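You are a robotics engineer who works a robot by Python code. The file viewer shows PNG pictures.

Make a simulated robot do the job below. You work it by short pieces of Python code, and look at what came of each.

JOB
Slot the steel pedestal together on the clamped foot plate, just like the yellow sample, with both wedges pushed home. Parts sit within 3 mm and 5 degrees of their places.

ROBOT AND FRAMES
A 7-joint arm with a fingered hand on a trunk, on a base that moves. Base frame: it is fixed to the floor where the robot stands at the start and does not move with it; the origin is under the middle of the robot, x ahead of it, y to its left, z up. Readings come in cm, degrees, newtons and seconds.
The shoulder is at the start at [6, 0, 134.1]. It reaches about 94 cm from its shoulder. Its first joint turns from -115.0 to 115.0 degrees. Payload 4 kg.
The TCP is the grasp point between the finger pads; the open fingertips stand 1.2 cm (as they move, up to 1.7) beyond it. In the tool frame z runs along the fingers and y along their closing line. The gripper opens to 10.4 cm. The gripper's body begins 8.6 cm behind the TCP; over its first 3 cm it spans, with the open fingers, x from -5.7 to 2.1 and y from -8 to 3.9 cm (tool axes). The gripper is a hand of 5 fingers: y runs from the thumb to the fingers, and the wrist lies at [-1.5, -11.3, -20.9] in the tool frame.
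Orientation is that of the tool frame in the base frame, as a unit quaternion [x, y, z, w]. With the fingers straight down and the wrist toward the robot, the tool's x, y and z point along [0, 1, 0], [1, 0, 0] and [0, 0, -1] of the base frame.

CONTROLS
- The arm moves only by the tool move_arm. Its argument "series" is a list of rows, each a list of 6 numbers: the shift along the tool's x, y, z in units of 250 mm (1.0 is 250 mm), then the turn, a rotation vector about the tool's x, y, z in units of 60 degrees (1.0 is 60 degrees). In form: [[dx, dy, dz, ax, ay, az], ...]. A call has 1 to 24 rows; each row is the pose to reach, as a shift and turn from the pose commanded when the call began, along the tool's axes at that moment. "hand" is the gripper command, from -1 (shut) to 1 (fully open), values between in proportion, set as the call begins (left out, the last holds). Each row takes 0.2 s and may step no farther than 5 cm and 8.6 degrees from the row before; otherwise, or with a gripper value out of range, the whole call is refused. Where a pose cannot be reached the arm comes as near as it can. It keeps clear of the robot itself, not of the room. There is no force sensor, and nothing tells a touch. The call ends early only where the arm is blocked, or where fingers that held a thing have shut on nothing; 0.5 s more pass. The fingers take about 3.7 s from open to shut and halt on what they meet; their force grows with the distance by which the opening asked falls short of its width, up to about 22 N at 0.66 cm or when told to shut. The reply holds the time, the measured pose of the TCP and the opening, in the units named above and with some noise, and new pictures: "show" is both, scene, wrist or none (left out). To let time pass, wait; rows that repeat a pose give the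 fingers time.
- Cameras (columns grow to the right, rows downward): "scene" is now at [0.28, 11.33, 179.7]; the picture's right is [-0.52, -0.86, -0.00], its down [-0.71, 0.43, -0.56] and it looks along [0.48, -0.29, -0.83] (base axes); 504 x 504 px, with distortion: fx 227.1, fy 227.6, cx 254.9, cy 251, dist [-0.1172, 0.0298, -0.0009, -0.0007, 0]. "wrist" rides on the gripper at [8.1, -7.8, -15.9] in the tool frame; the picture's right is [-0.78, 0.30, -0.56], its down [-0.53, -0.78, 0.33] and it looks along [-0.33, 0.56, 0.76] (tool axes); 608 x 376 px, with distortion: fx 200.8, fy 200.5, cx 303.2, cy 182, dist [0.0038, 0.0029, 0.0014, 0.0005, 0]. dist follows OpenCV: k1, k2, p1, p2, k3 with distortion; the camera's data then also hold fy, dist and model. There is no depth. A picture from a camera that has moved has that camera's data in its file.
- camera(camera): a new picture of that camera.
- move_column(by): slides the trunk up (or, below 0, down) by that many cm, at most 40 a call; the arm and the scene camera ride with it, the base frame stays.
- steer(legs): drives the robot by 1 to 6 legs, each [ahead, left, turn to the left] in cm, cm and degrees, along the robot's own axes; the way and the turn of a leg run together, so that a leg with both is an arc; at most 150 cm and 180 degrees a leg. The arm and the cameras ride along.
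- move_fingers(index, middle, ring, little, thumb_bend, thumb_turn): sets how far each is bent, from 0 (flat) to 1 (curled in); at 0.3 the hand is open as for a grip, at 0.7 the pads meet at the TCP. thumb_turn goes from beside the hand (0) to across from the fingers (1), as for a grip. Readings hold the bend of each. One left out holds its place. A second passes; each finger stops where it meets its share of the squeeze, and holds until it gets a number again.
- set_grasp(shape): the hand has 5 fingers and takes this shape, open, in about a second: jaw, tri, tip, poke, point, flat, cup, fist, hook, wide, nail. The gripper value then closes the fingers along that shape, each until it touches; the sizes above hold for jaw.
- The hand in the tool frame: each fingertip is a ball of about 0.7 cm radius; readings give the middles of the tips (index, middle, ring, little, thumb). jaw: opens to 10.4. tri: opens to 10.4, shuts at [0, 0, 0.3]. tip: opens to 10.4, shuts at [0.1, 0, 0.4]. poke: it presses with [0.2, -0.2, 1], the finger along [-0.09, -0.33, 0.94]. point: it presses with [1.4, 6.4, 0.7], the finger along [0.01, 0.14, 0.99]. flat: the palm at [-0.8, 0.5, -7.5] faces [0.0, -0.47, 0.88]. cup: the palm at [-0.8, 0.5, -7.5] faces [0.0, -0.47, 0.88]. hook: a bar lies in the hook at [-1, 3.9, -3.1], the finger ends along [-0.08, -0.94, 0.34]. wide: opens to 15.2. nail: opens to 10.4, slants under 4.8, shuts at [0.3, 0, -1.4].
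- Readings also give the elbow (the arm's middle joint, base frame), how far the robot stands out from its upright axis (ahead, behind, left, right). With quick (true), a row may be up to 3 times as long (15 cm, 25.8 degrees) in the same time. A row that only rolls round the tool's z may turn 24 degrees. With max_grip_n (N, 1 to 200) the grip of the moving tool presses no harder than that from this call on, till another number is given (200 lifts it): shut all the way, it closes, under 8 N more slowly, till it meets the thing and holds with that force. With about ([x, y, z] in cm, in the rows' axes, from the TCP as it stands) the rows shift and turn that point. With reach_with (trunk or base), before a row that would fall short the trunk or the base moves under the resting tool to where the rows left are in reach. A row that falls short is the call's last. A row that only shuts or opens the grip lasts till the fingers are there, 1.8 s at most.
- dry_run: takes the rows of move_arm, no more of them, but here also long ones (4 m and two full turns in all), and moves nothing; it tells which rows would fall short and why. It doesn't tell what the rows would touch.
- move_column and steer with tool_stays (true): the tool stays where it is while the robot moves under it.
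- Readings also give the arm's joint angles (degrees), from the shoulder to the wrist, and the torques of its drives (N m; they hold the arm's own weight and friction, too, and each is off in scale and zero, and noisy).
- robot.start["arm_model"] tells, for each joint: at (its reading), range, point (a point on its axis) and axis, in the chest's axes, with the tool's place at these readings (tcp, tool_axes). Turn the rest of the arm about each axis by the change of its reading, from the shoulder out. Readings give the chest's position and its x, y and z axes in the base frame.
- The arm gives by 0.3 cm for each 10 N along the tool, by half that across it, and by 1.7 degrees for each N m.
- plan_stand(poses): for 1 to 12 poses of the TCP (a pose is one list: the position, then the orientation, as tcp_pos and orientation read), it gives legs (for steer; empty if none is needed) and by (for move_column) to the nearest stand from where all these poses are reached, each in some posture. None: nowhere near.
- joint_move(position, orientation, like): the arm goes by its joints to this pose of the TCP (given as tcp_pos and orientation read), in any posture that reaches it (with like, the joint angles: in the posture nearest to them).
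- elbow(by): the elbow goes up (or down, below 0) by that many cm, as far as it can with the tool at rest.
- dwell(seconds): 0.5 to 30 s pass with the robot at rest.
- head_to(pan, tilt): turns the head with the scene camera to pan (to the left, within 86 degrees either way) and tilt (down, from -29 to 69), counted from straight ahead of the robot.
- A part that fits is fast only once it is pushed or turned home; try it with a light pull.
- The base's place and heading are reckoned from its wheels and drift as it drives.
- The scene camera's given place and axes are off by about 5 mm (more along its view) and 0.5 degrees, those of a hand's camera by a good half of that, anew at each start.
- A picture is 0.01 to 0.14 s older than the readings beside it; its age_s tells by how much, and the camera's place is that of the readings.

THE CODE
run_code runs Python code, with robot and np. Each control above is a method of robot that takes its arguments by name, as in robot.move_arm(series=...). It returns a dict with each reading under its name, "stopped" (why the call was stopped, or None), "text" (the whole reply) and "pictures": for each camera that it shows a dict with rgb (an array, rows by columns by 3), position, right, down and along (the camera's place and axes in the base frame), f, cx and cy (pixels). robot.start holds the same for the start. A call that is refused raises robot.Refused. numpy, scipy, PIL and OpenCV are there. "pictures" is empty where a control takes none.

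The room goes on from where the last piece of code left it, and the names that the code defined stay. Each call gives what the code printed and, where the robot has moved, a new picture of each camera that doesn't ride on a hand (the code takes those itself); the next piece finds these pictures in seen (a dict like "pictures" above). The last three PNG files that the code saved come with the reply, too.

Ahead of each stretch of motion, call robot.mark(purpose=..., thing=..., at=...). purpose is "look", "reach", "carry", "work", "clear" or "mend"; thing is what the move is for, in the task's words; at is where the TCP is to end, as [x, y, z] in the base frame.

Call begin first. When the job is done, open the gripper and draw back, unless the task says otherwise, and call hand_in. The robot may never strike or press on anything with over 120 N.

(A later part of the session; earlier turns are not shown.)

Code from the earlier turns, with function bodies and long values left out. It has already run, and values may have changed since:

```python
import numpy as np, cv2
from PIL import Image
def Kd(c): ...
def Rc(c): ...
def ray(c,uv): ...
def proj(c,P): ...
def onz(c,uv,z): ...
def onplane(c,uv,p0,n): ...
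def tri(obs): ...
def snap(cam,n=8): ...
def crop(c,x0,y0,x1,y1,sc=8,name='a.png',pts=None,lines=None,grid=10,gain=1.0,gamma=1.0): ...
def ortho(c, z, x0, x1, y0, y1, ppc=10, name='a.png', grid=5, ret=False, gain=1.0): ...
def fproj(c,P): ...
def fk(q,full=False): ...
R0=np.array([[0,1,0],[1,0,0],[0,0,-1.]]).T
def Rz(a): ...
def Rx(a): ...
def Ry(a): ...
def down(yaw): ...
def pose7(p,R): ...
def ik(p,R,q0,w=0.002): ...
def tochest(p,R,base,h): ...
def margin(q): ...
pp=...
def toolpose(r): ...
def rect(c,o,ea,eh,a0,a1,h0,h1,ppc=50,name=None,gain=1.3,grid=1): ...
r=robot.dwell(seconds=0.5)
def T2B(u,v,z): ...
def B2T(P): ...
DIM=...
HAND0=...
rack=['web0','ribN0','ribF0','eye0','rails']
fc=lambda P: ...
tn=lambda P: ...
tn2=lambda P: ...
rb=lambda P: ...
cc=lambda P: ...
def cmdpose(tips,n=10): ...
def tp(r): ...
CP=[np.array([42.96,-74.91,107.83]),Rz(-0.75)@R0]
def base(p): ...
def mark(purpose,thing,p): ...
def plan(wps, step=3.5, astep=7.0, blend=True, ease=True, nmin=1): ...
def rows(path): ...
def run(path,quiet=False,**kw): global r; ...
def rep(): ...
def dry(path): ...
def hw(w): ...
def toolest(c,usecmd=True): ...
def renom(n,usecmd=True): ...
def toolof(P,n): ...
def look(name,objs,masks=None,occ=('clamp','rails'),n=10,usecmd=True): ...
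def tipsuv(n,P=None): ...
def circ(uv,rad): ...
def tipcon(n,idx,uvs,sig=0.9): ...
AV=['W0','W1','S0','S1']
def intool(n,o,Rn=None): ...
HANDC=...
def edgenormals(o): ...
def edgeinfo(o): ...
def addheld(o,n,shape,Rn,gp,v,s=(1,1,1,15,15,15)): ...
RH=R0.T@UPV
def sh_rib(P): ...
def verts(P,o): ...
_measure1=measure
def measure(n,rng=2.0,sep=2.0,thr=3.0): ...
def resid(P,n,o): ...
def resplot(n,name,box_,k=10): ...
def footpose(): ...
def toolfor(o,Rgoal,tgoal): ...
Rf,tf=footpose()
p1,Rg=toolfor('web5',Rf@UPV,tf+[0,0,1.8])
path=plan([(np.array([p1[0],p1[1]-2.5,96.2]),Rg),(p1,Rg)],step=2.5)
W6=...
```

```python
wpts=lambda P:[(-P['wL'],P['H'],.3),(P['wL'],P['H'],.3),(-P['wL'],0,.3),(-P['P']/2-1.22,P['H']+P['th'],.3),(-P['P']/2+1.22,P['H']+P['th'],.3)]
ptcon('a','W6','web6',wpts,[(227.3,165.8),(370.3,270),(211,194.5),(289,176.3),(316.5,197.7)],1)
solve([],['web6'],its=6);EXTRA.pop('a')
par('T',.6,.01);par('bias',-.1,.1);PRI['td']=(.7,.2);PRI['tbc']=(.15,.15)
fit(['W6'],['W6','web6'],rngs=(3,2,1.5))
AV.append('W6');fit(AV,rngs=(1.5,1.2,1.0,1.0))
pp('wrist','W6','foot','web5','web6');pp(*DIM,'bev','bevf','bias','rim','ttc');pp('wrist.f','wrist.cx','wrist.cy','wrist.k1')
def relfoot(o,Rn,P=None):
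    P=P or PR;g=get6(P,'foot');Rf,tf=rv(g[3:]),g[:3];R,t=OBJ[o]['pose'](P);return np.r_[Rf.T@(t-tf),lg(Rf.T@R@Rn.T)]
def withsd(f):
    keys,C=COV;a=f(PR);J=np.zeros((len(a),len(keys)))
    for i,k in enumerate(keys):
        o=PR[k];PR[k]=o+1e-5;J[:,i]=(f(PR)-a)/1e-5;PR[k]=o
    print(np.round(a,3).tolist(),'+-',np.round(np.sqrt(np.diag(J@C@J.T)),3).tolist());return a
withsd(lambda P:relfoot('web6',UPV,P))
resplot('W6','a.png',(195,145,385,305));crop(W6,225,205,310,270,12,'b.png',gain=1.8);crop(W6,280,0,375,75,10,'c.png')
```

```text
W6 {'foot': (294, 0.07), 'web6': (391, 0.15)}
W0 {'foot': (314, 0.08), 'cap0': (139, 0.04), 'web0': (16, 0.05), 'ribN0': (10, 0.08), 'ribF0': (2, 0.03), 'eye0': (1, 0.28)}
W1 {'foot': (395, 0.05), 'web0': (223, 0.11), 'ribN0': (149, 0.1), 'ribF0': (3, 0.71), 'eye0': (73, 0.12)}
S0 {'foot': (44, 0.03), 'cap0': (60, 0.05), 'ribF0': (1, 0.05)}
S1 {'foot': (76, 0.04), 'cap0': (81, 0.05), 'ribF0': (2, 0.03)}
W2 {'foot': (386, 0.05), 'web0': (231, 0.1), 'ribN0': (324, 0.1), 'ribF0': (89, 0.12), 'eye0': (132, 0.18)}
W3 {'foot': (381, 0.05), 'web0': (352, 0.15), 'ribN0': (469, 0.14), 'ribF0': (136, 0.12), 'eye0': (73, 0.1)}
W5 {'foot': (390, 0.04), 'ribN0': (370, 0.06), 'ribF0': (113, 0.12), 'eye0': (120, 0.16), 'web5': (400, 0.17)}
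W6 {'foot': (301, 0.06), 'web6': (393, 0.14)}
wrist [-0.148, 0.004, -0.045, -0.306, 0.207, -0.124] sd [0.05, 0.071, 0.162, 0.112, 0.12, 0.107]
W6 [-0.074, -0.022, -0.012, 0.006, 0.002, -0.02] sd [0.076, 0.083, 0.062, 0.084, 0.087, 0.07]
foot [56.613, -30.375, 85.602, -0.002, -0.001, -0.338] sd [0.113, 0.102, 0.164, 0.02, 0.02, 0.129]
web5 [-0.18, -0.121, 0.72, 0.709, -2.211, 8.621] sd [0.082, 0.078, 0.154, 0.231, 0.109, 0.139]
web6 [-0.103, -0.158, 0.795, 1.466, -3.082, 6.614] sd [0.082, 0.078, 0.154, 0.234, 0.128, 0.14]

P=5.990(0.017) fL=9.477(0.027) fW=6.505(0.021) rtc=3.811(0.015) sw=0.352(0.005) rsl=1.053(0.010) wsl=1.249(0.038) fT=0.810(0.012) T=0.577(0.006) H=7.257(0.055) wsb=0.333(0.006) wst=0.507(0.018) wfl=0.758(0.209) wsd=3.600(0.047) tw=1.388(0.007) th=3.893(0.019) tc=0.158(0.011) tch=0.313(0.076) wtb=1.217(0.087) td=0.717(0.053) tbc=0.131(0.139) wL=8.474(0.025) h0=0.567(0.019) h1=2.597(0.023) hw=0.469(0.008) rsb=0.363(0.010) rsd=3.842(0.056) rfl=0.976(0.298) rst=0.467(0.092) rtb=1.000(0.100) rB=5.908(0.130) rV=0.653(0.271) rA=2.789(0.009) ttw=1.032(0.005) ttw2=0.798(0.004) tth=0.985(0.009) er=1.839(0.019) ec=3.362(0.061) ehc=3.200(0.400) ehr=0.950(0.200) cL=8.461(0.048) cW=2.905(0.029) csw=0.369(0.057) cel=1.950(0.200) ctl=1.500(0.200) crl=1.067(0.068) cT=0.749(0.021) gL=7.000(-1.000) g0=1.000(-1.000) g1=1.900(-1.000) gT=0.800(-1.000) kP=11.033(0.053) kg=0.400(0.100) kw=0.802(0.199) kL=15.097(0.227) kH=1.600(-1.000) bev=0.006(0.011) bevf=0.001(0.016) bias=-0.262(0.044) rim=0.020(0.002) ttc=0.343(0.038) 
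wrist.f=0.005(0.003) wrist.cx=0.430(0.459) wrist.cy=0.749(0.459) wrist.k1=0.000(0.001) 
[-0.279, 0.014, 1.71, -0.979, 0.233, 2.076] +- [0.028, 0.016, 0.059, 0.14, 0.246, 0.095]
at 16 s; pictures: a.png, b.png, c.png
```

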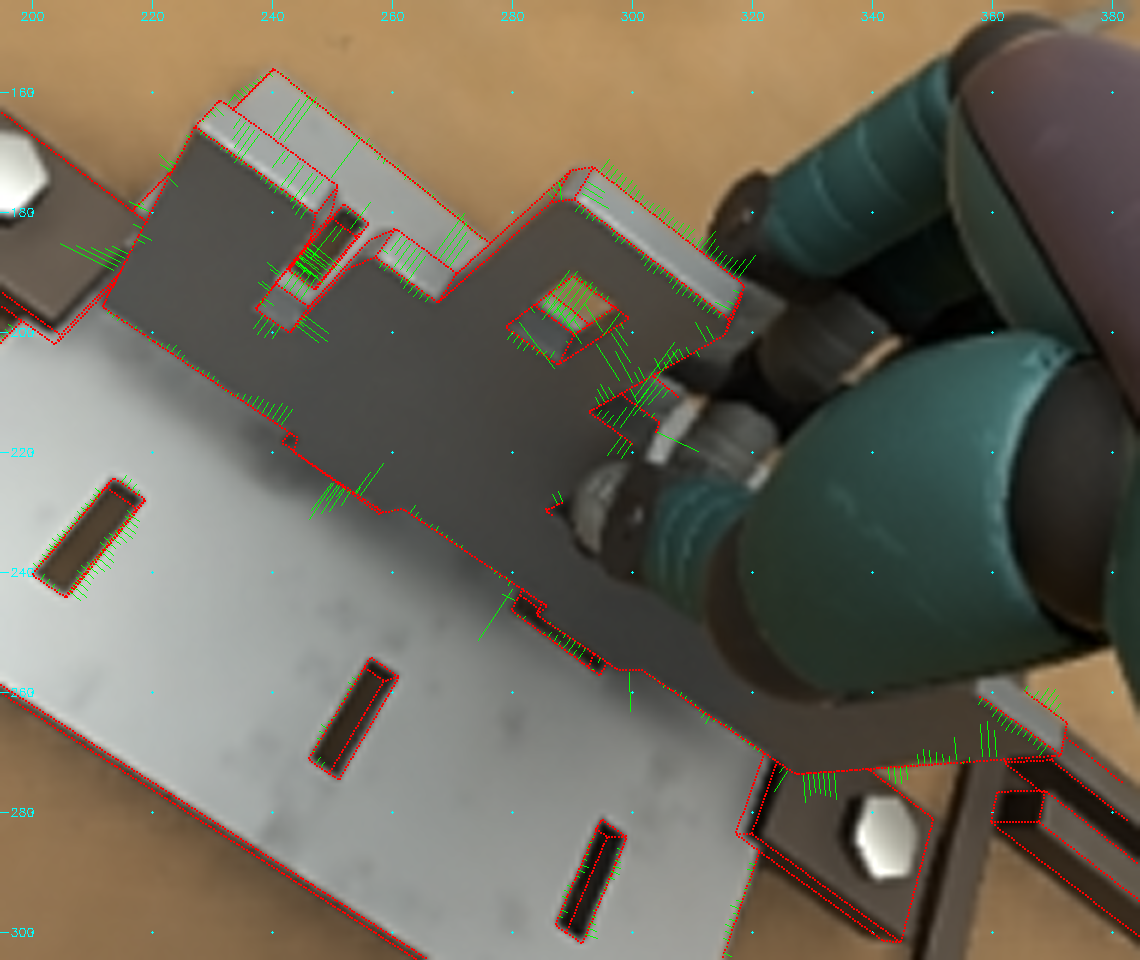

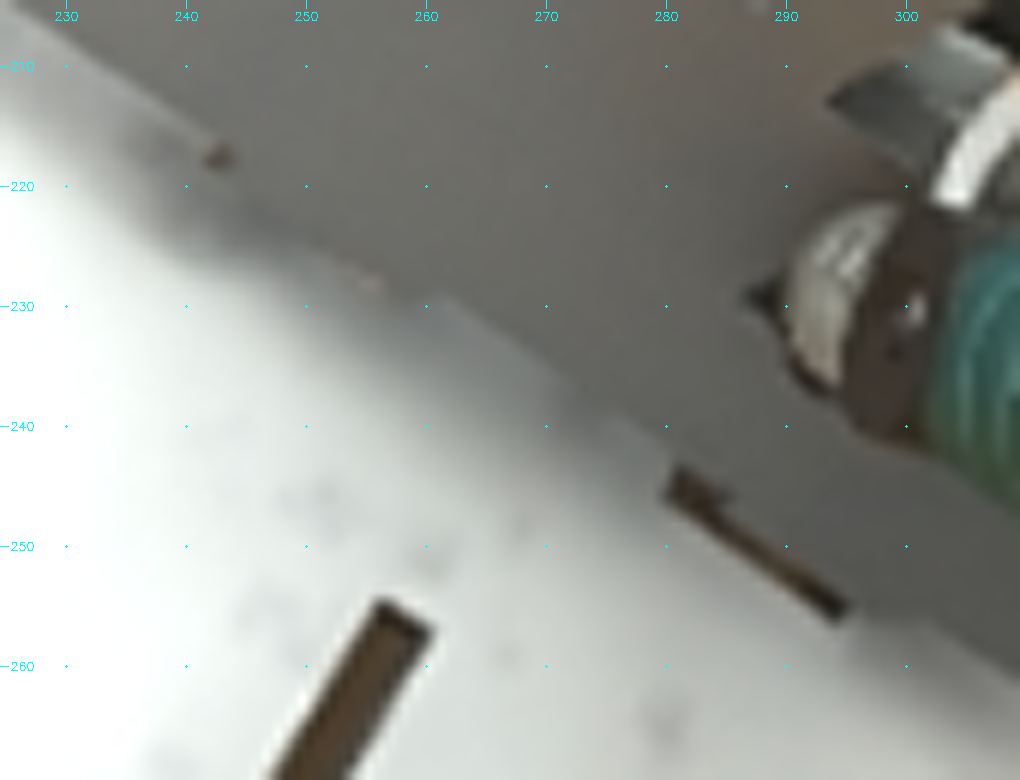

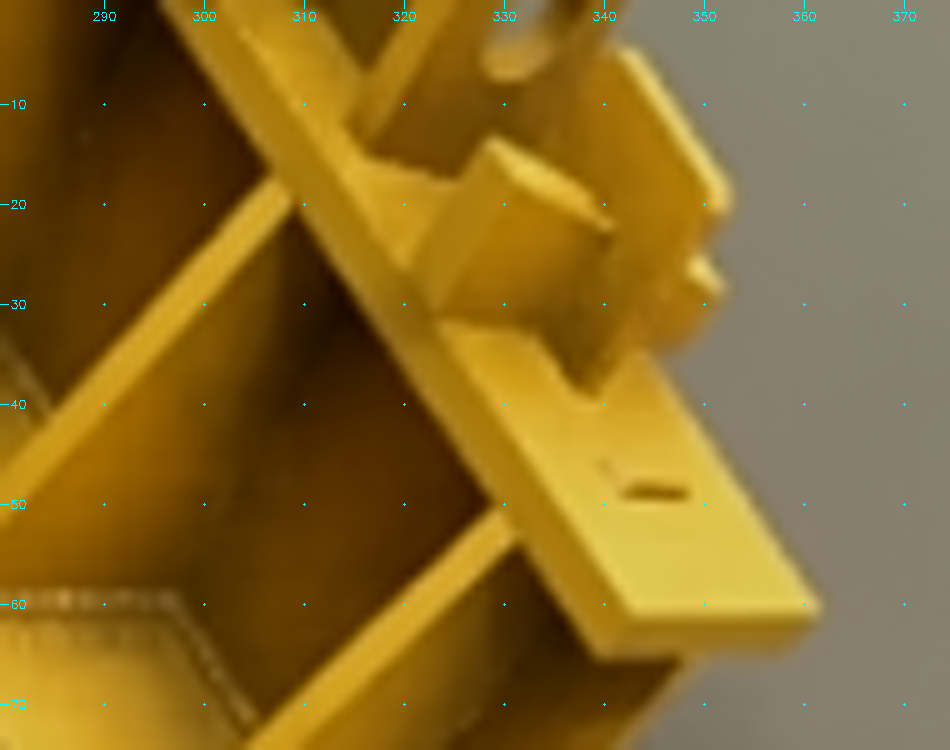

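```python
def corr(o,Rgoal,tgoal):
    R,t=OBJ[o]['pose'](PR);D=Rgoal@R.T
    return D@(CP[0]-t)+tgoal,D@CP[1]
Rf,tf=footpose()
p1,Rg=corr('web6',Rf@UPV,tf+[0,0,1.0]);print(p1-CP[0],lg(Rg@CP[1].T))
run(plan([(p1,Rg)],nmin=2))
def track(n,o,prev,objs=('foot',),mask=None,occ=('clamp',),rngs=(3,2,1.5,1,1)):
    c=look(n,objs,[mask or HANDC],occ=occ);O=OBJ[prev]
    addheld(o,n,O['shape'],O['Rn'],O['gp'],get6(PR,prev))
    if 'bev' in O: OBJ[o]['bev']=O['bev']
    fit([n],[n,o],rngs=rngs);pp(n,o);return c
W7=track('W7','web7','web6')
withsd(lambda P:relfoot('web7',UPV,P))
resplot('W7','a.png',(195,145,385,305));crop(W7,225,205,310,270,12,'b.png',gain=1.8)
```

```text
[ 0.25 -0.14 -0.71] [ 0.98 -0.24 -2.08]
t 17.4 cmd [ 56.88 -30.43  93.09] [ 3.11 -1.34  6.19] | read-cmd [-0.18  0.07 -0.01] [0.11 0.   0.23] | w 0.02 
   q [20.0, 76.1, 19.7, 133.4, -0.3, -62.8, -26.7] tq [-2.61, -18.72, 3.47, 4.41, -1.06, -1.49, -0.02] trunk [-92.1, 6.9]
["joints allow a turn about the tool's z of: [310.0, -330.0]"]
W7 cam in cmd tool [  8.16  -8.08 -15.89] [-0.21  0.26  0.05]
W7 {'foot': (335, 0.07), 'web7': (353, 0.15)}
W7 [0.0, -0.047, -0.081, 0.029, 0.025, 0.04] sd [0.036, 0.033, 0.021, 0.073, 0.078, 0.052]
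web7 [-0.099, -0.161, 0.791, 1.695, -2.86, 5.703] sd [0.009, 0.011, 0.022, 0.077, 0.095, 0.056]

[-0.053, -0.07, 0.887, 0.366, 0.382, 1.038] +- [0.016, 0.014, 0.026, 0.119, 0.109, 0.077]
at 17 s; pictures: scene, a.png, b.png
```

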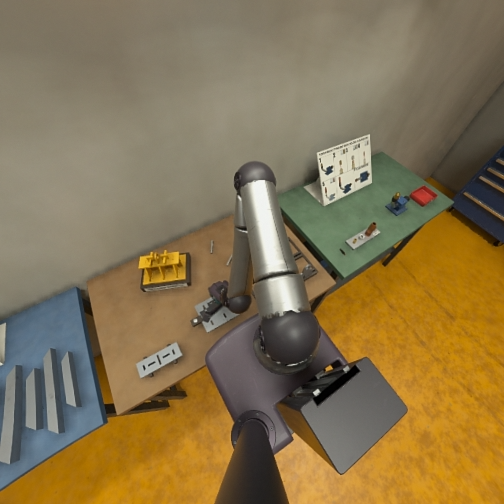

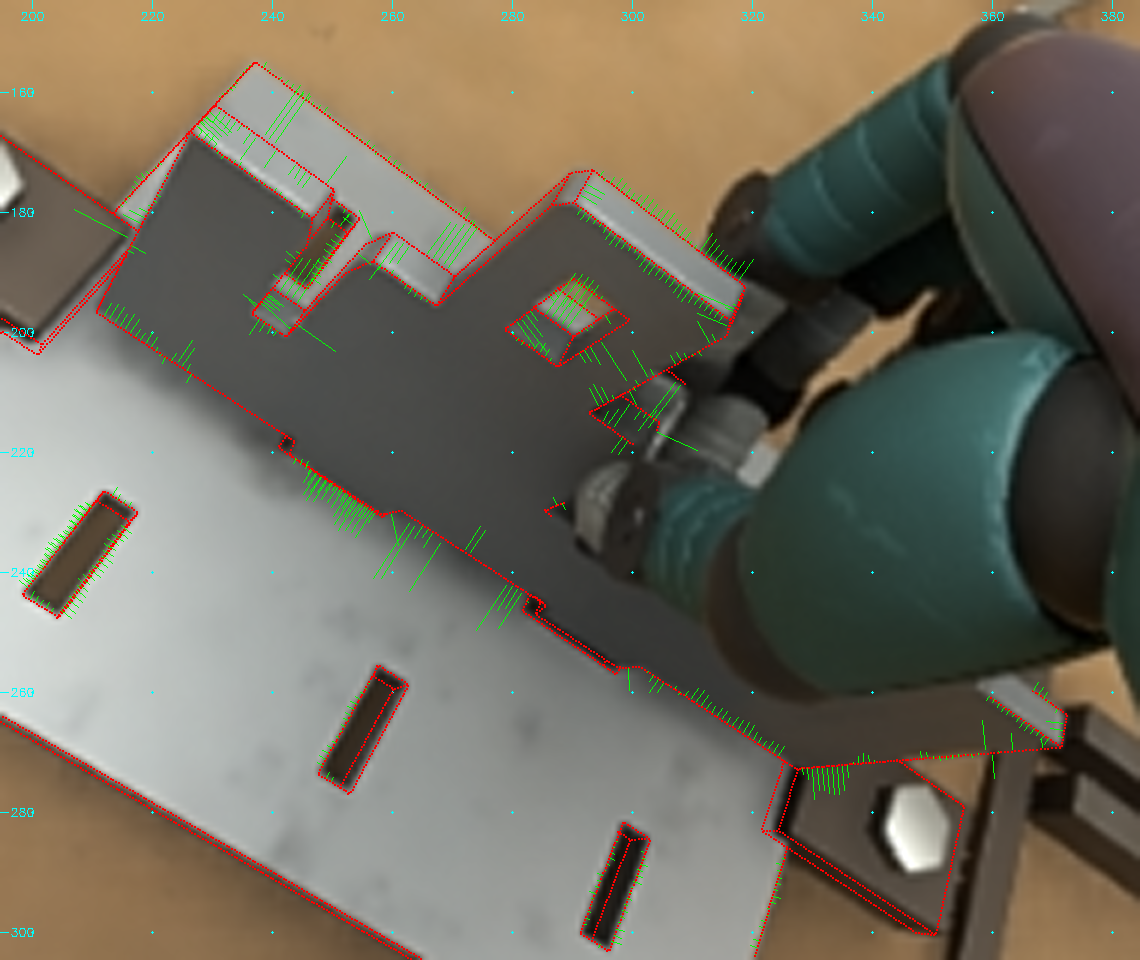

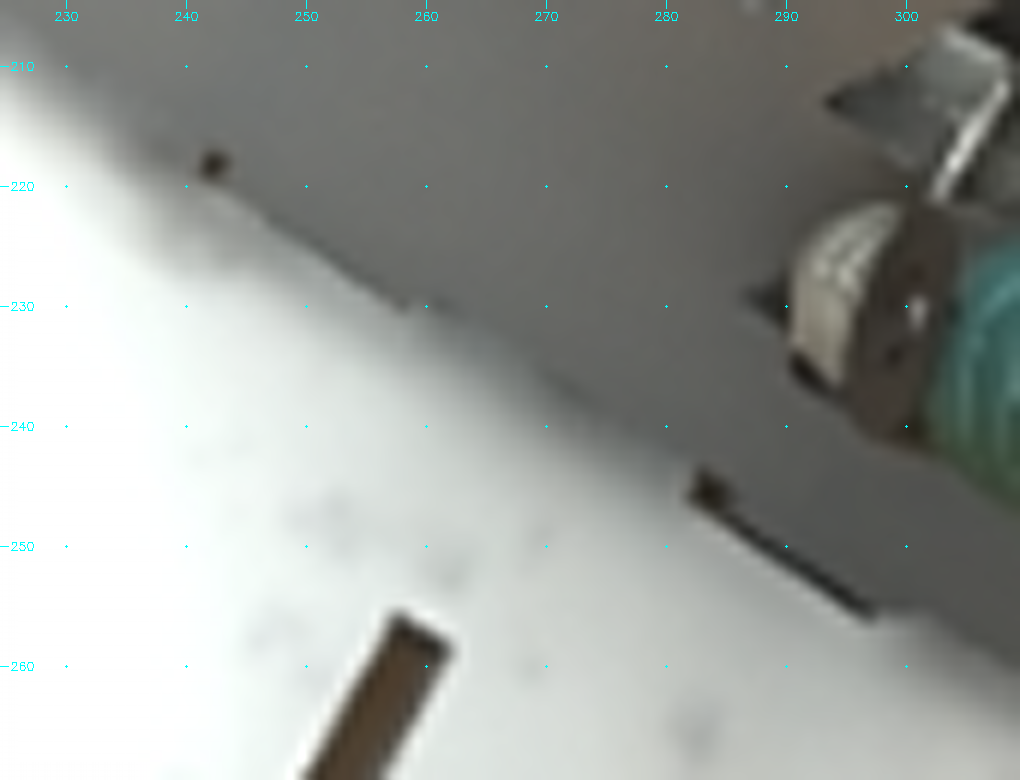

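```python
Rf,tf=footpose()
pa,Ra=corr('web7',Rz(-.45)@Rf@UPV,tf+[0,0,0.9])
path=[(pa,Ra),(pa-[0,0,.05],Ra),(pa-[0,0,.25],Ra),(pa-[0,0,.5],Ra),(pa-[0,0,.7],Ra)]
run(path)
W8=track('W8','web8','web7')
withsd(lambda P:relfoot('web8',UPV,P))
resplot('W8','a.png',(195,145,385,305));crop(W8,225,205,310,270,12,'b.png',gain=1.8)
```

```text
t 18.7 cmd [ 56.89 -30.33  92.4 ] [ 2.7  -1.74  4.72] | read-cmd [-0.08  0.08  0.22] [-0.23  0.37  0.24] | w 0.02 
   q [18.9, 77.3, 20.1, 132.9, 1.9, -64.6, -26.7] tq [-2.96, -17.37, 2.78, 3.99, -0.88, -1.19, 0.03] trunk [-92.1, 6.9]
["joints allow a turn about the tool's z of: [200.0, -340.0]"]
W8 cam in cmd tool [  8.2   -7.9  -16.14] [-0.04  0.26  0.31]
W8 {'foot': (336, 0.09), 'web8': (358, 0.12)}
W8 [-0.054, -0.035, 0.039, -0.087, 0.124, 0.035] sd [0.036, 0.031, 0.022, 0.072, 0.079, 0.049]
web8 [-0.1, -0.162, 0.771, 1.742, -2.714, 5.729] sd [0.009, 0.011, 0.023, 0.066, 0.097, 0.054]

[-0.05, -0.041, 0.498, -0.16, 0.339, -0.438] +- [0.015, 0.014, 0.027, 0.12, 0.103, 0.074]
at 19 s; pictures: scene, a.png, b.png
```

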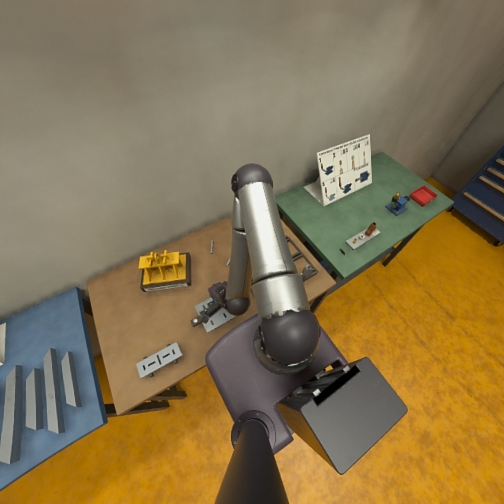

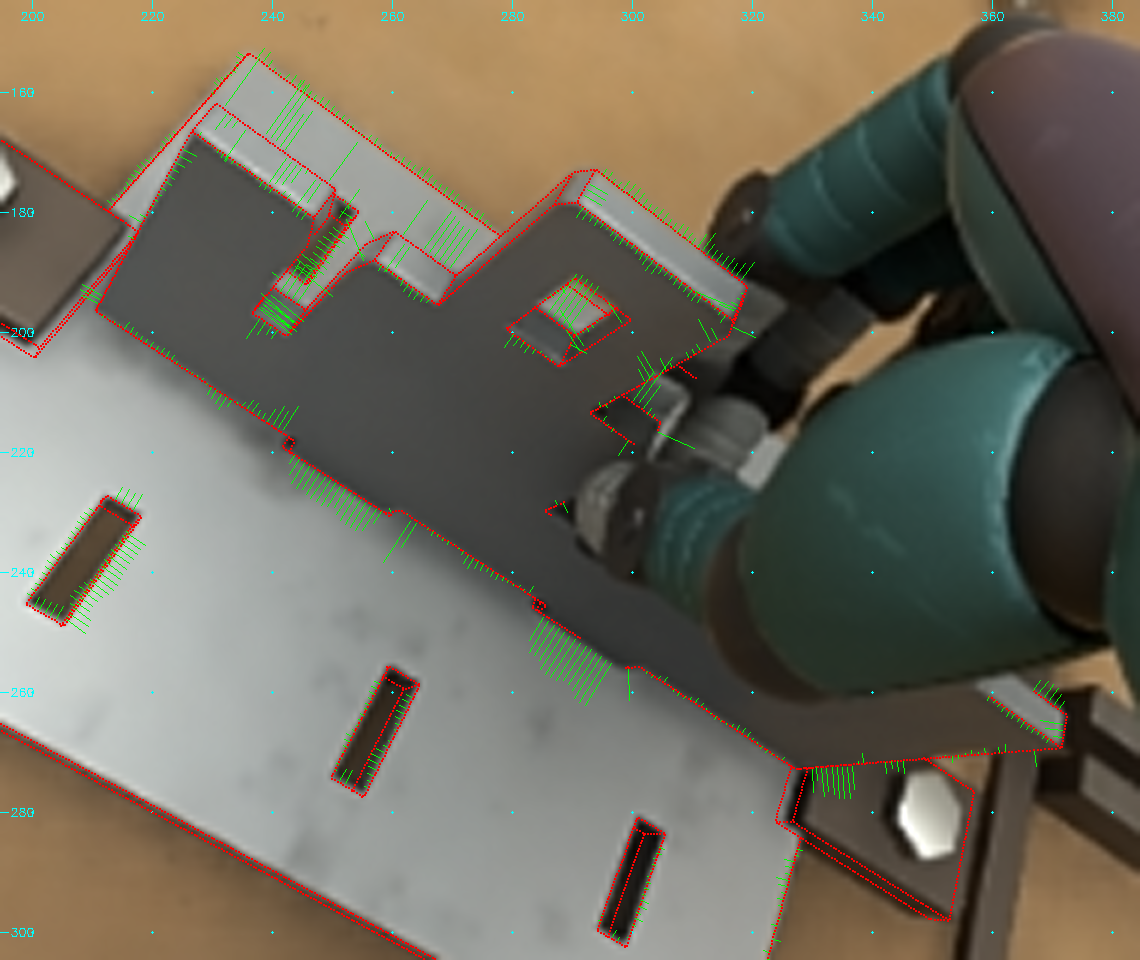

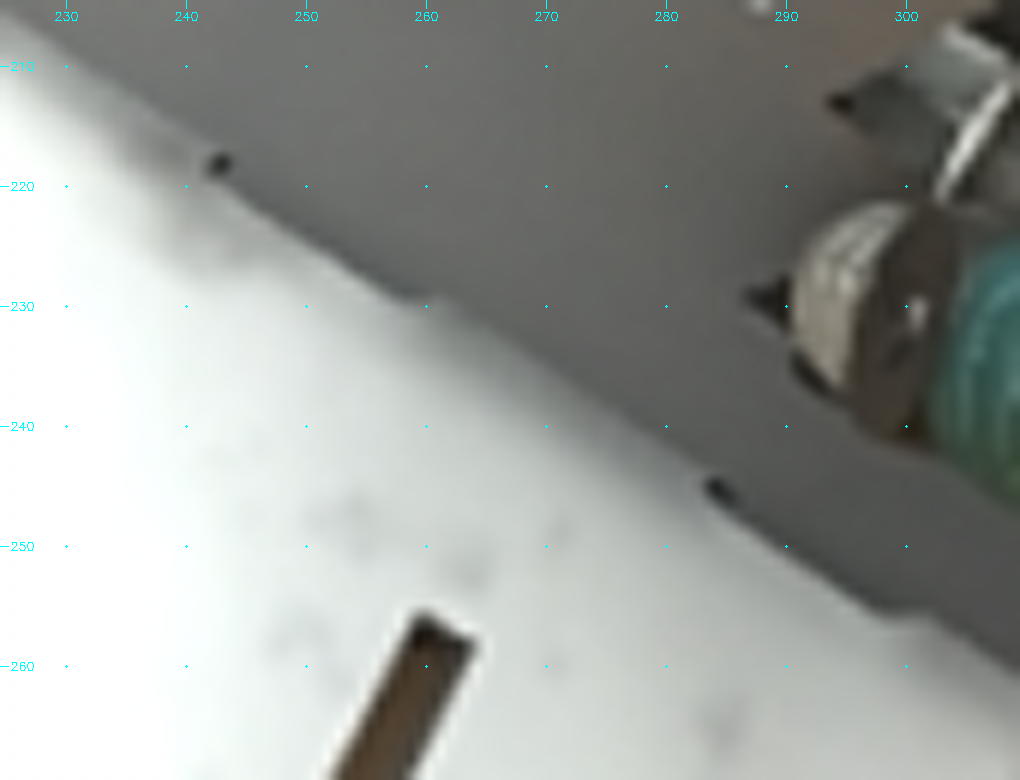

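```python
pa,Ra=corr('web8',Rf@UPV,tf+[0.04,0,0.498])
print(pa-CP[0],lg(Ra@CP[1].T))
path=[(CP[0]+[0,0,.3],CP[1]),(pa+[0,0,.35],Ra),(pa+[0,0,.3],Ra),(pa+[0,0,.1],Ra),(pa-[0,0,.05],Ra)]
run(path)
W9=track('W9','web9','web8')
withsd(lambda P:relfoot('web9',UPV,P))
resplot('W9','a.png',(195,145,385,305));crop(W9,225,205,310,270,12,'b.png',gain=1.8)
```

```text
[0.05 0.03 0.  ] [ 0.16 -0.34  0.44]
t 19.9 cmd [ 56.95 -30.3   92.35] [ 2.85 -2.08  5.16] | read-cmd [-0.11  0.13  0.14] [-0.18 -0.03 -0.21] | w 0.02 
   q [18.8, 78.0, 19.9, 132.8, 1.3, -65.7, -26.4] tq [-2.94, -17.34, 3.81, 4.15, -1.12, -1.58, -0.01] trunk [-92.1, 6.9]
["joints allow a turn about the tool's z of: [190.0, -340.0]"]
W9 cam in cmd tool [  8.24  -7.9  -15.92] [-0.01 -0.22  0.04]
W9 {'foot': (342, 0.06), 'web9': (377, 0.12)}
W9 [-0.076, -0.03, 0.038, -0.027, 0.046, -0.096] sd [0.034, 0.03, 0.021, 0.07, 0.077, 0.048]
web9 [-0.104, -0.155, 0.781, 1.87, -2.763, 5.745] sd [0.009, 0.011, 0.022, 0.061, 0.098, 0.053]

[0.061, 0.009, 0.354, -0.039, -0.194, -0.432] +- [0.013, 0.014, 0.025, 0.119, 0.098, 0.073]
at 20 s; pictures: scene, a.png, b.png
```

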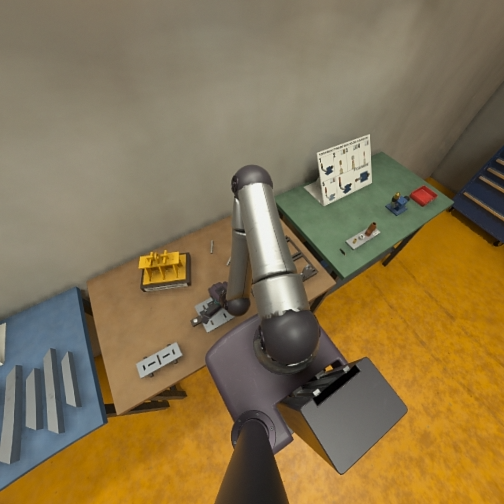

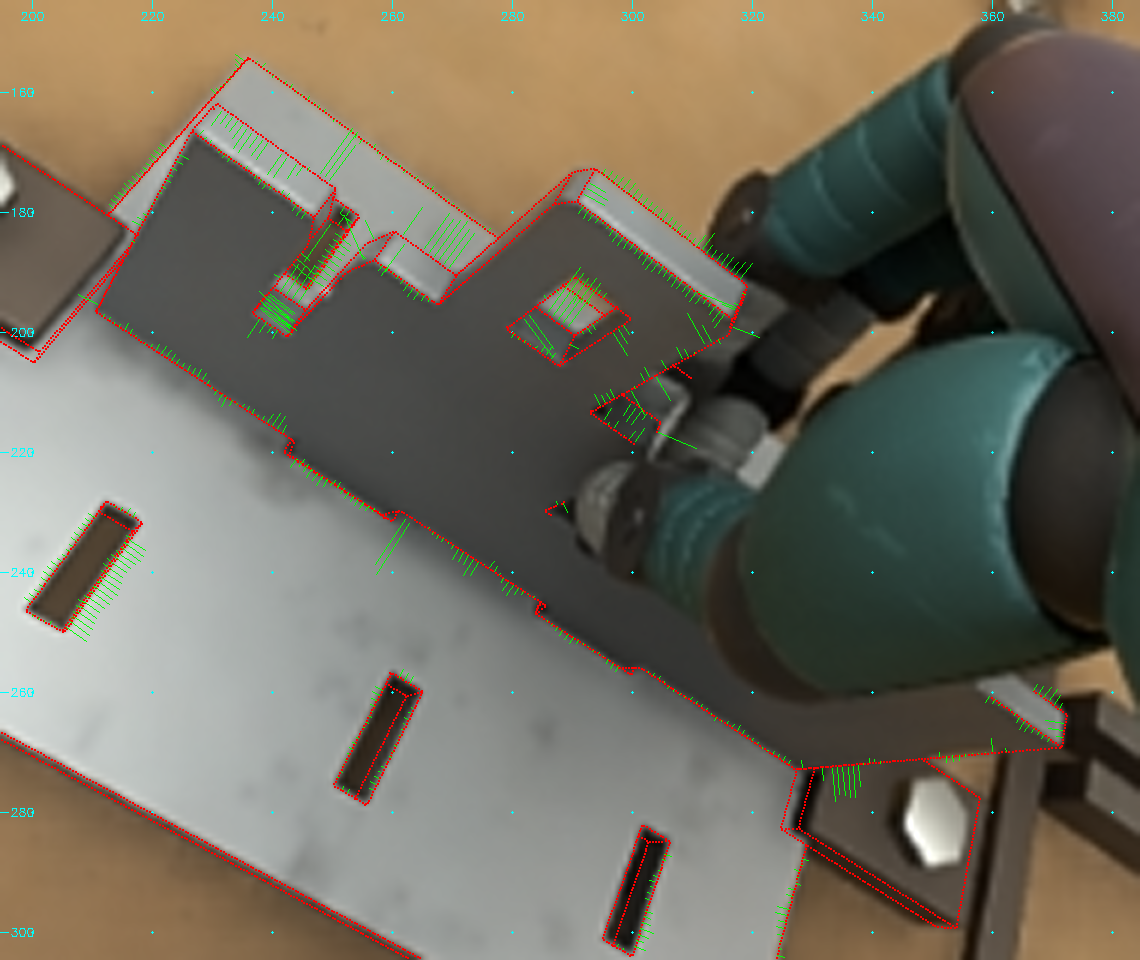

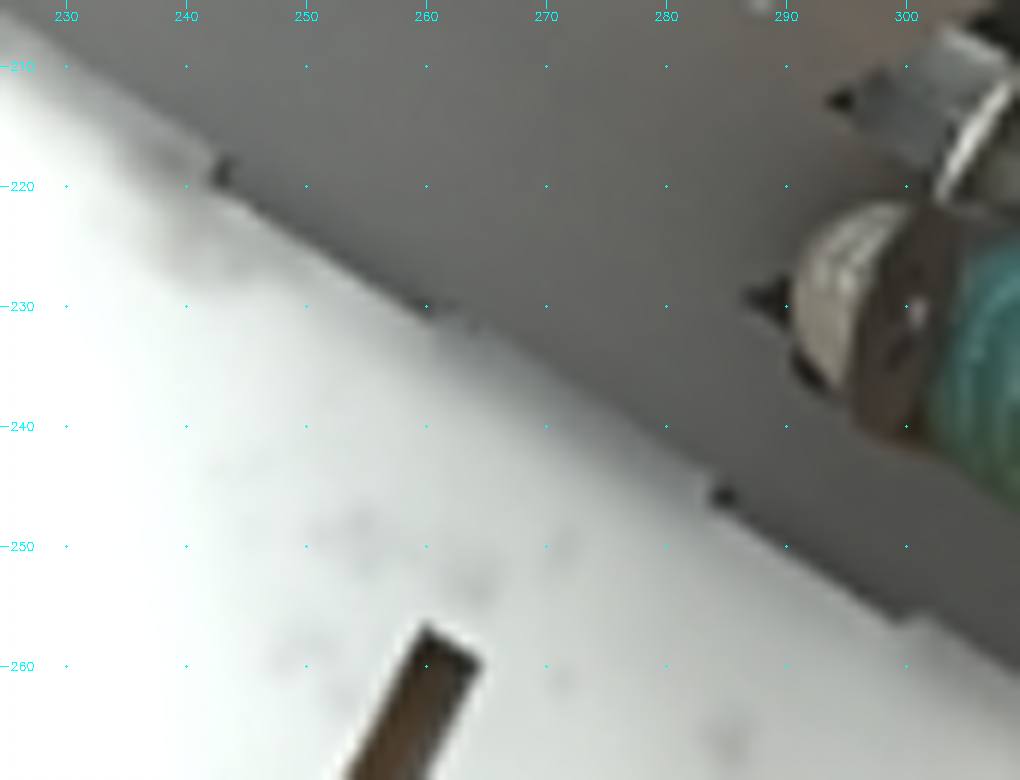

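```python
pa,Ra=corr('web9',Rz(-.2)@Rf@UPV,tf+[0.03,0,0.354])
path=[(pa-[0,0,.2],Ra),(pa-[0,0,.45],Ra),(pa-[0,0,.65],Ra)]
run(path)
W10=track('W10','web10','web9')
withsd(lambda P:relfoot('web10',UPV,P))
resplot('W10','a.png',(195,145,385,305));crop(W10,195,180,340,290,8,'b.png',gain=1.5)
```

```text
t 21.2 cmd [ 56.94 -30.31  91.7 ] [ 2.9  -1.88  5.39] | read-cmd [-0.2   0.12  0.19] [-0.23 -0.24 -0.03] | w 0.02 
   q [18.7, 78.9, 19.4, 132.0, 0.4, -65.6, -26.5] tq [-2.42, -17.1, 2.4, 3.72, -0.74, -1.0, -0.06] trunk [-92.1, 6.9]
["joints allow a turn about the tool's z of: [180.0, -340.0]"]
W10 cam in cmd tool [  8.26  -8.15 -16.01] [-0.19 -0.27  0.21]
W10 {'foot': (351, 0.06), 'web10': (282, 0.13)}
W10 [-0.022, -0.028, 0.04, -0.029, 0.02, -0.0] sd [0.032, 0.029, 0.021, 0.069, 0.076, 0.047]
web10 [-0.098, -0.151, 0.755, 1.511, -2.959, 5.862] sd [0.009, 0.01, 0.024, 0.135, 0.095, 0.06]

[0.057, -0.001, -0.212, -0.215, -0.499, -0.106] +- [0.018, 0.013, 0.027, 0.116, 0.156, 0.077]
at 21 s; pictures: scene, a.png, b.png
```

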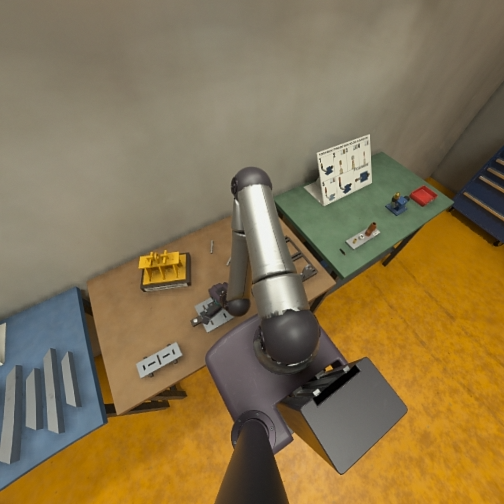

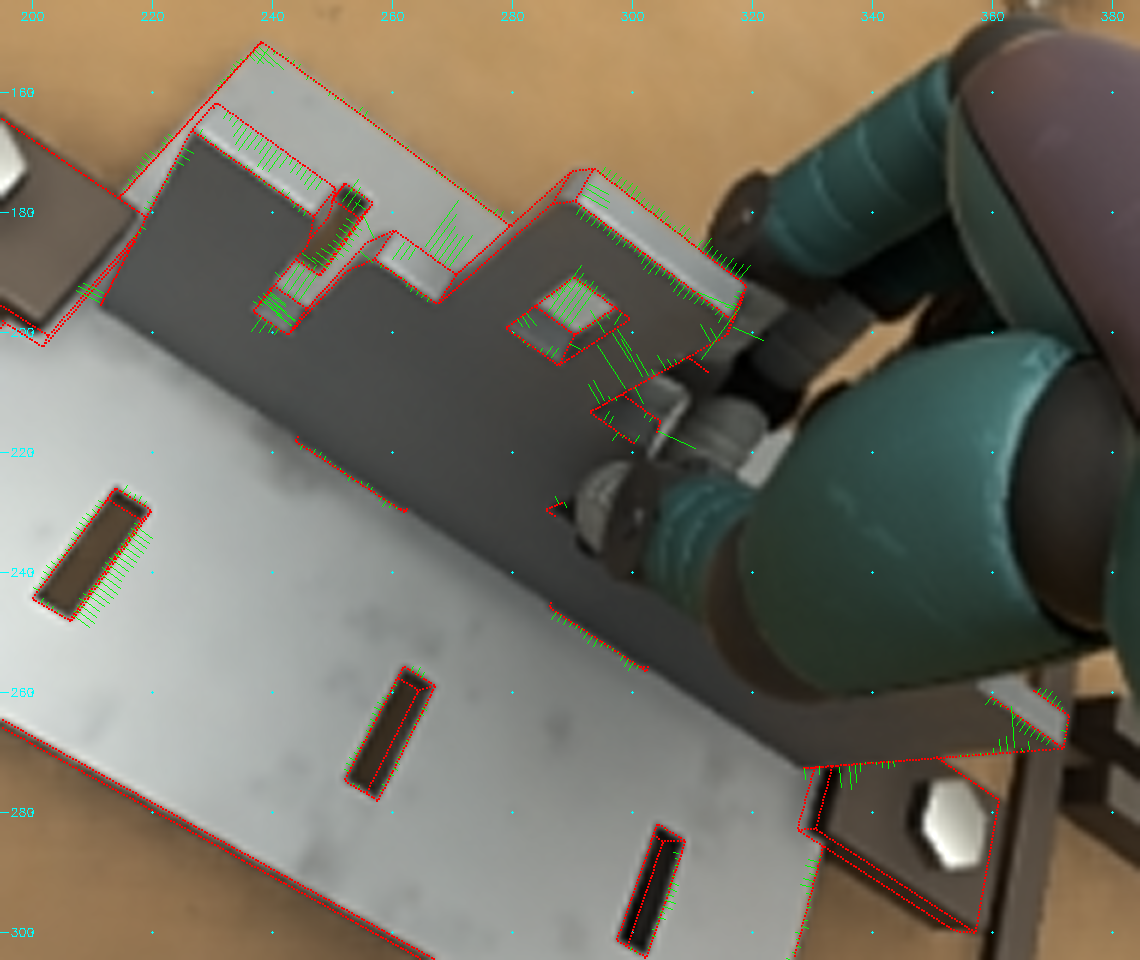

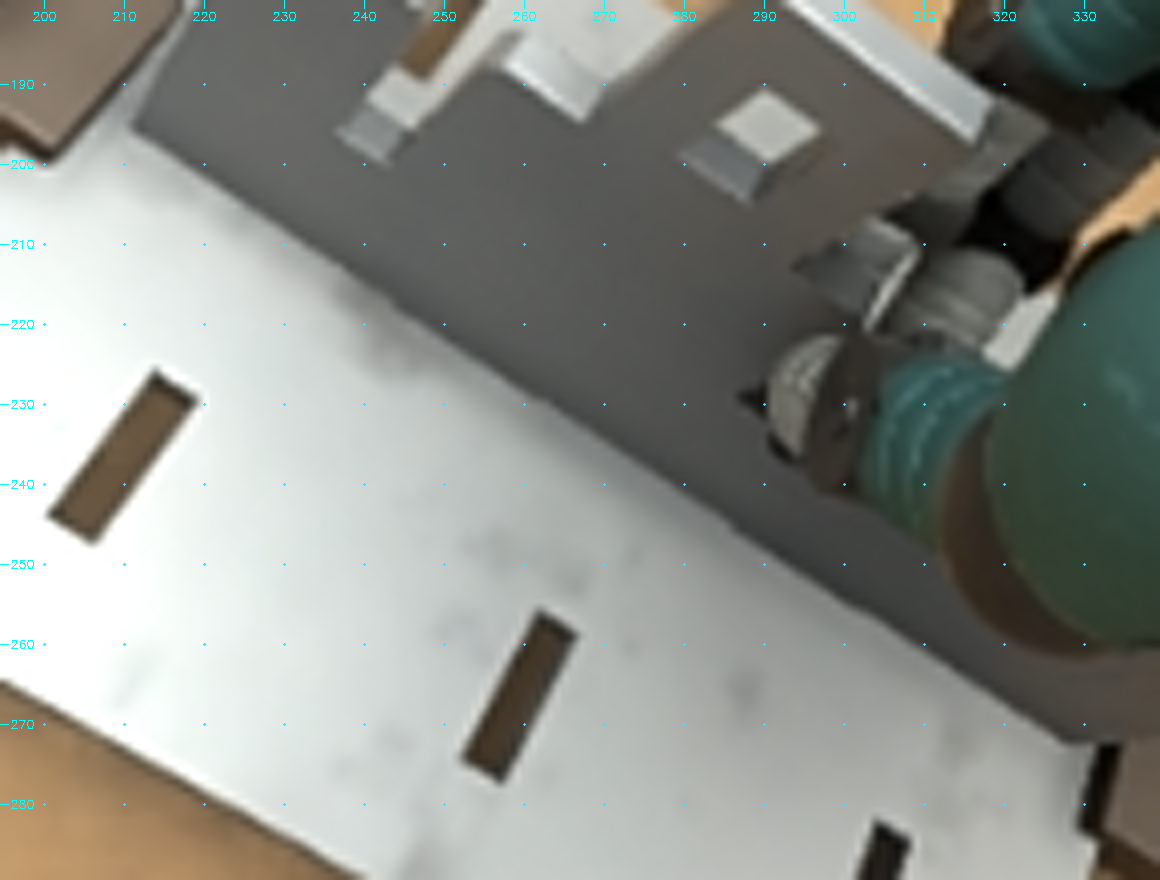

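```python
up=CP[0]+[0,0,9.5]
mark('clear','steel web plate',up)
run([(CP[0]+[0,0,.05],CP[1])]*4,hand=hw(2.8))
print(r['fingertips'])
assert r['gripper_width']>1.8
run(plan([(up,CP[1])],step=2.5))
r=robot.set_grasp(shape='tri');print(r['text'])
W11=look('W11',['foot'],[HAND0])
g=get6(PR,'foot')
addobj('web',sh_web,UPV,[g[0]+.03,g[1],g[2],0,0,g[5]],[.3,.3,.3,.3,4,1]);VIEW['W11']['objs'].append('web')
show('W11','a.png',(0,0,608,376))
```

```text
t 22.9 cmd [ 56.94 -30.31  91.75] [ 2.9  -1.88  5.39] | read-cmd [-0.12  0.04  0.09] [-0.22 -0.08  0.06] | w 2.92 
   q [18.6, 79.2, 19.3, 131.8, 0.3, -65.6, -26.4] tq [-2.94, -15.92, 2.76, 4.11, -0.74, -0.93, -0.1] trunk [-92.1, 6.9]
["joints allow a turn about the tool's z of: [180.0, -340.0]"]
[[0.65, 2.12, 0.42], [-1.08, 2.13, 0.31], [-2.7, 2.2, 0.01], [-4.15, 2.3, -1.25], [0.03, -2.28, 0.27]]
t 24.6 cmd [ 56.94 -30.31 101.2 ] [ 2.9  -1.88  5.39] | read-cmd [-0.16  0.   -0.14] [-0.22 -0.08  0.06] | w 2.92 
   q [20.8, 58.8, 25.9, 143.2, 8.8, -57.4, -26.7] tq [-1.88, -15.09, 2.27, 2.67, -0.63, -0.91, -0.08] trunk [-92.1, 6.9]
["joints allow a turn about the tool's z of: [340.0, -60.0]"]
time_s: 25.5
tcp_pos: [61.19, -19.99, 101.07]
orientation: [0.605, 0.795, 0.028, -0.007]
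gripper_width: 10.25
shape: tri
bend: [0.31, 0.31, 0.93, 0.94, 0.3, 0.97]
fingertips: [[0.79, 5.67, 0.35], [-0.9, 5.8, 0.36], [-2.54, -0.69, -5.22], [-3.54, -0.88, -5.85], [0.0, -5.86, 0.13]]
joint angles: [20.8, 58.8, 26.0, 143.2, 8.8, -57.4, -26.7]
joint torques: [-2.88, -14.42, 2.84, 2.59, -0.65, -0.96, -0.01]
elbow: [61.84, -37.48, 152.09]
trunk travel left (down, up): [-92.1, 6.9]
robot x, y, heading: [26.86, -32.75, 9.3]
stands out: [43.5, 27.6, 27.6, 27.6]
chest position: [26.91, -32.36, 134.01]
chest axes: [[0.9867, 0.1626, -0.0013], [-0.1626, 0.9867, -0.0004], [0.0012, 0.0006, 1.0]]
head pan, tilt: [-31.2, 56.1]
W11 cam in cmd tool [  8.24  -8.02 -15.87] [-0.09 -0.21  0.2 ]
at 26 s; pictures: scene, a.png
```

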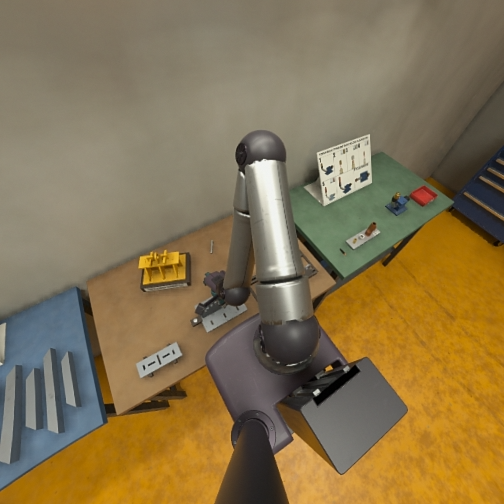

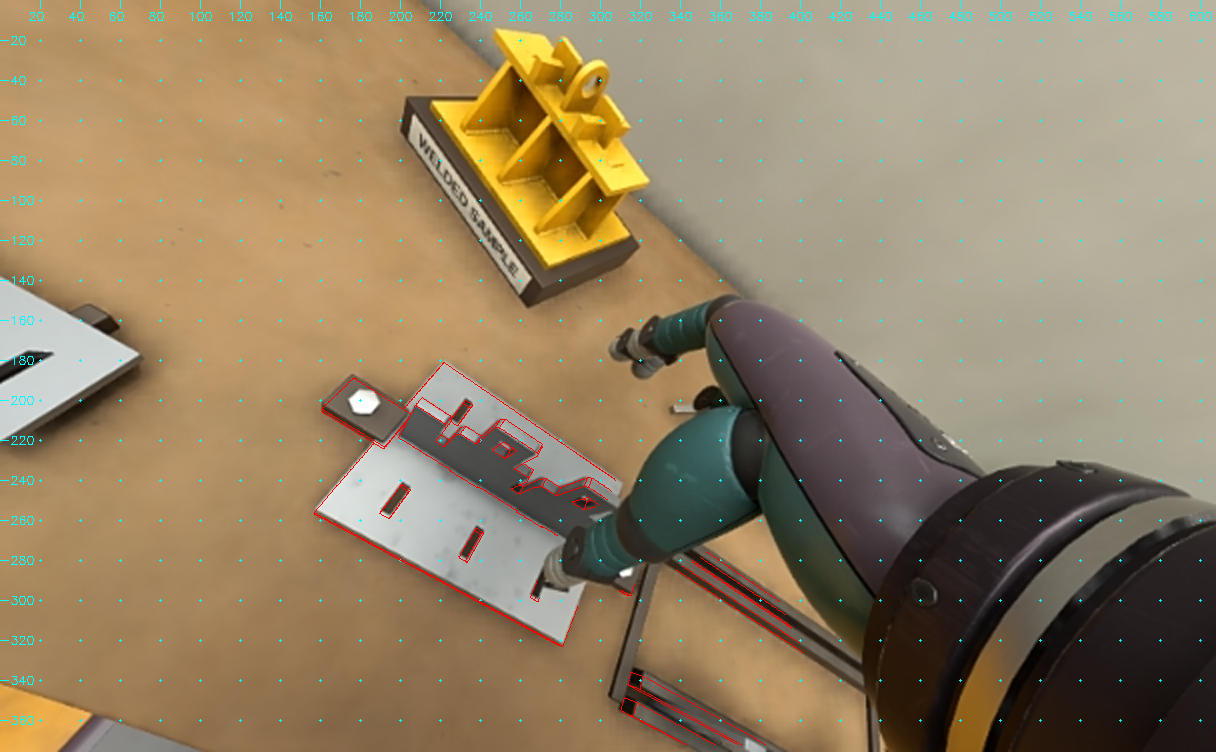

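```python
VIEW['W11']['objs'].append('cap0');VIEW['W6']['objs'].append('cap0')
fit(['W11'],['W11','web'],rngs=(3,2,1.5));withsd(lambda P:relfoot('web',UPV,P))
ptcon('a','W11','cap0',lambda P:cc(P)[2:3],[(70.5,177.5)],1);solve([],['cap0'],its=2);EXTRA.pop('a')
AV+=['W9','W10','W11']
fit(AV,rngs=(2,1.5,1.2,1.0))
for o in('web','web10','web9'):withsd(lambda P:relfoot(o,UPV,P))
pp('wrist','W6','W11','foot','cap0',*rack);pp(*DIM,'bev','bevf','bias','rim','ttc');pp('wrist.f','wrist.cx','wrist.cy','wrist.k1')
resplot('W11','a.png',(150,170,330,330));crop(W11,195,5,330,160,7,'b.png');resplot('W11','c.png',(0,130,90,230))
```

```text
W11 {'foot': (334, 0.07), 'web': (212, 0.16), 'cap0': (289, 0.06)}
[0.061, 0.019, -0.173, -0.073, -0.82, 0.098] +- [0.031, 0.029, 0.073, 0.231, 0.191, 0.122]
W0 {'foot': (315, 0.09), 'cap0': (140, 0.04), 'web0': (18, 0.08), 'ribN0': (10, 0.12), 'ribF0': (2, 0.06)}
W1 {'foot': (396, 0.05), 'web0': (224, 0.12), 'ribN0': (150, 0.1), 'ribF0': (4, 0.64), 'eye0': (73, 0.12)}
S0 {'foot': (44, 0.04), 'cap0': (60, 0.05), 'ribF0': (2, 0.1)}
S1 {'foot': (76, 0.04), 'cap0': (81, 0.04), 'ribF0': (2, 0.03)}
W2 {'foot': (388, 0.05), 'web0': (229, 0.1), 'ribN0': (322, 0.09), 'ribF0': (91, 0.13), 'eye0': (144, 0.16)}
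W3 {'foot': (381, 0.05), 'web0': (355, 0.15), 'ribN0': (469, 0.15), 'ribF0': (134, 0.12), 'eye0': (76, 0.11)}
W5 {'foot': (390, 0.05), 'ribN0': (357, 0.07), 'ribF0': (114, 0.12), 'eye0': (124, 0.16), 'web5': (391, 0.16)}
W6 {'foot': (305, 0.05), 'web6': (377, 0.13), 'cap0': (218, 0.04)}
W9 {'foot': (375, 0.06), 'web9': (380, 0.11)}
W10 {'foot': (382, 0.05), 'web10': (281, 0.12)}
W11 {'foot': (339, 0.04), 'web': (213, 0.16), 'cap0': (297, 0.04)}
[0.041, 0.036, -0.138, -0.061, -0.93, 0.201] +- [0.036, 0.032, 0.098, 0.239, 0.251, 0.132]
[0.061, 0.006, -0.193, -0.196, -0.668, -0.099] +- [0.026, 0.015, 0.057, 0.135, 0.244, 0.09]
[0.059, 0.011, 0.368, -0.077, -0.308, -0.458] +- [0.023, 0.016, 0.053, 0.136, 0.218, 0.084]
wrist [-0.155, -0.021, -0.082, -0.26, 0.147, -0.172] sd [0.047, 0.063, 0.144, 0.097, 0.107, 0.087]
W6 [-0.022, -0.002, -0.023, 0.042, -0.001, -0.027] sd [0.054, 0.052, 0.042, 0.063, 0.077, 0.053]
W11 [-0.091, -0.032, 0.007, -0.019, 0.034, 0.005] sd [0.06, 0.057, 0.044, 0.071, 0.079, 0.052]
foot [56.656, -30.331, 85.595, -0.002, 0.0, -0.394] sd [0.089, 0.076, 0.132, 0.02, 0.02, 0.103]
cap0 [49.862, -0.274, 86.388, -0.004, 0.004, -0.399] sd [0.117, 0.113, 0.147, 0.05, 0.049, 0.131]
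web0 [60.504, -61.351, 85.283, 0.001, -0.898, -0.433] sd [0.093, 0.086, 0.137, 0.076, 0.183, 0.12]
ribN0 [49.486, -53.795, 85.277, 0.067, -0.56, -0.379] sd [0.082, 0.08, 0.136, 0.069, 0.161, 0.105]
ribF0 [71.493, -61.432, 85.282, -0.026, -0.635, -0.082] sd [0.122, 0.094, 0.138, 0.096, 0.418, 0.275]
eye0 [49.394, -68.733, 85.29, 0.025, -0.611, -0.23] sd [0.09, 0.094, 0.137, 0.094, 0.168, 0.137]
rails [60.477, -61.55, 86.624, -0.0, -0.0, -0.28] sd [0.099, 0.418, 0.559, 0.02, 0.02, 0.193]

P=5.992(0.012) fL=9.479(0.019) fW=6.502(0.017) rtc=3.810(0.011) sw=0.360(0.004) rsl=1.060(0.007) wsl=1.257(0.031) fT=0.797(0.010) T=0.576(0.006) H=7.272(0.047) wsb=0.328(0.006) wst=0.502(0.017) wfl=0.717(0.198) wsd=3.612(0.038) tw=1.384(0.007) th=3.901(0.016) tc=0.153(0.012) tch=0.280(0.045) wtb=1.217(0.087) td=0.750(0.032) tbc=0.131(0.140) wL=8.470(0.018) h0=0.585(0.014) h1=2.607(0.019) hw=0.470(0.007) rsb=0.363(0.010) rsd=3.849(0.052) rfl=0.979(0.298) rst=0.475(0.093) rtb=1.000(0.100) rB=5.917(0.129) rV=0.644(0.271) rA=2.789(0.007) ttw=1.032(0.004) ttw2=0.798(0.004) tth=0.985(0.009) er=1.838(0.019) ec=3.367(0.060) ehc=3.200(0.400) ehr=0.950(0.200) cL=8.466(0.020) cW=2.896(0.021) csw=0.367(0.007) cel=1.950(0.200) ctl=1.500(0.200) crl=1.077(0.066) cT=0.750(0.010) gL=7.000(-1.000) g0=1.000(-1.000) g1=1.900(-1.000) gT=0.800(-1.000) kP=11.031(0.049) kg=0.400(0.100) kw=0.802(0.199) kL=15.097(0.227) kH=1.600(-1.000) bev=0.002(0.011) bevf=-0.023(0.012) bias=-0.248(0.038) rim=0.019(0.002) ttc=0.344(0.038) 
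wrist.f=0.005(0.002) wrist.cx=0.530(0.410) wrist.cy=0.730(0.427) wrist.k1=-0.000(0.001)
at 26 s; pictures: a.png, b.png, c.png
```

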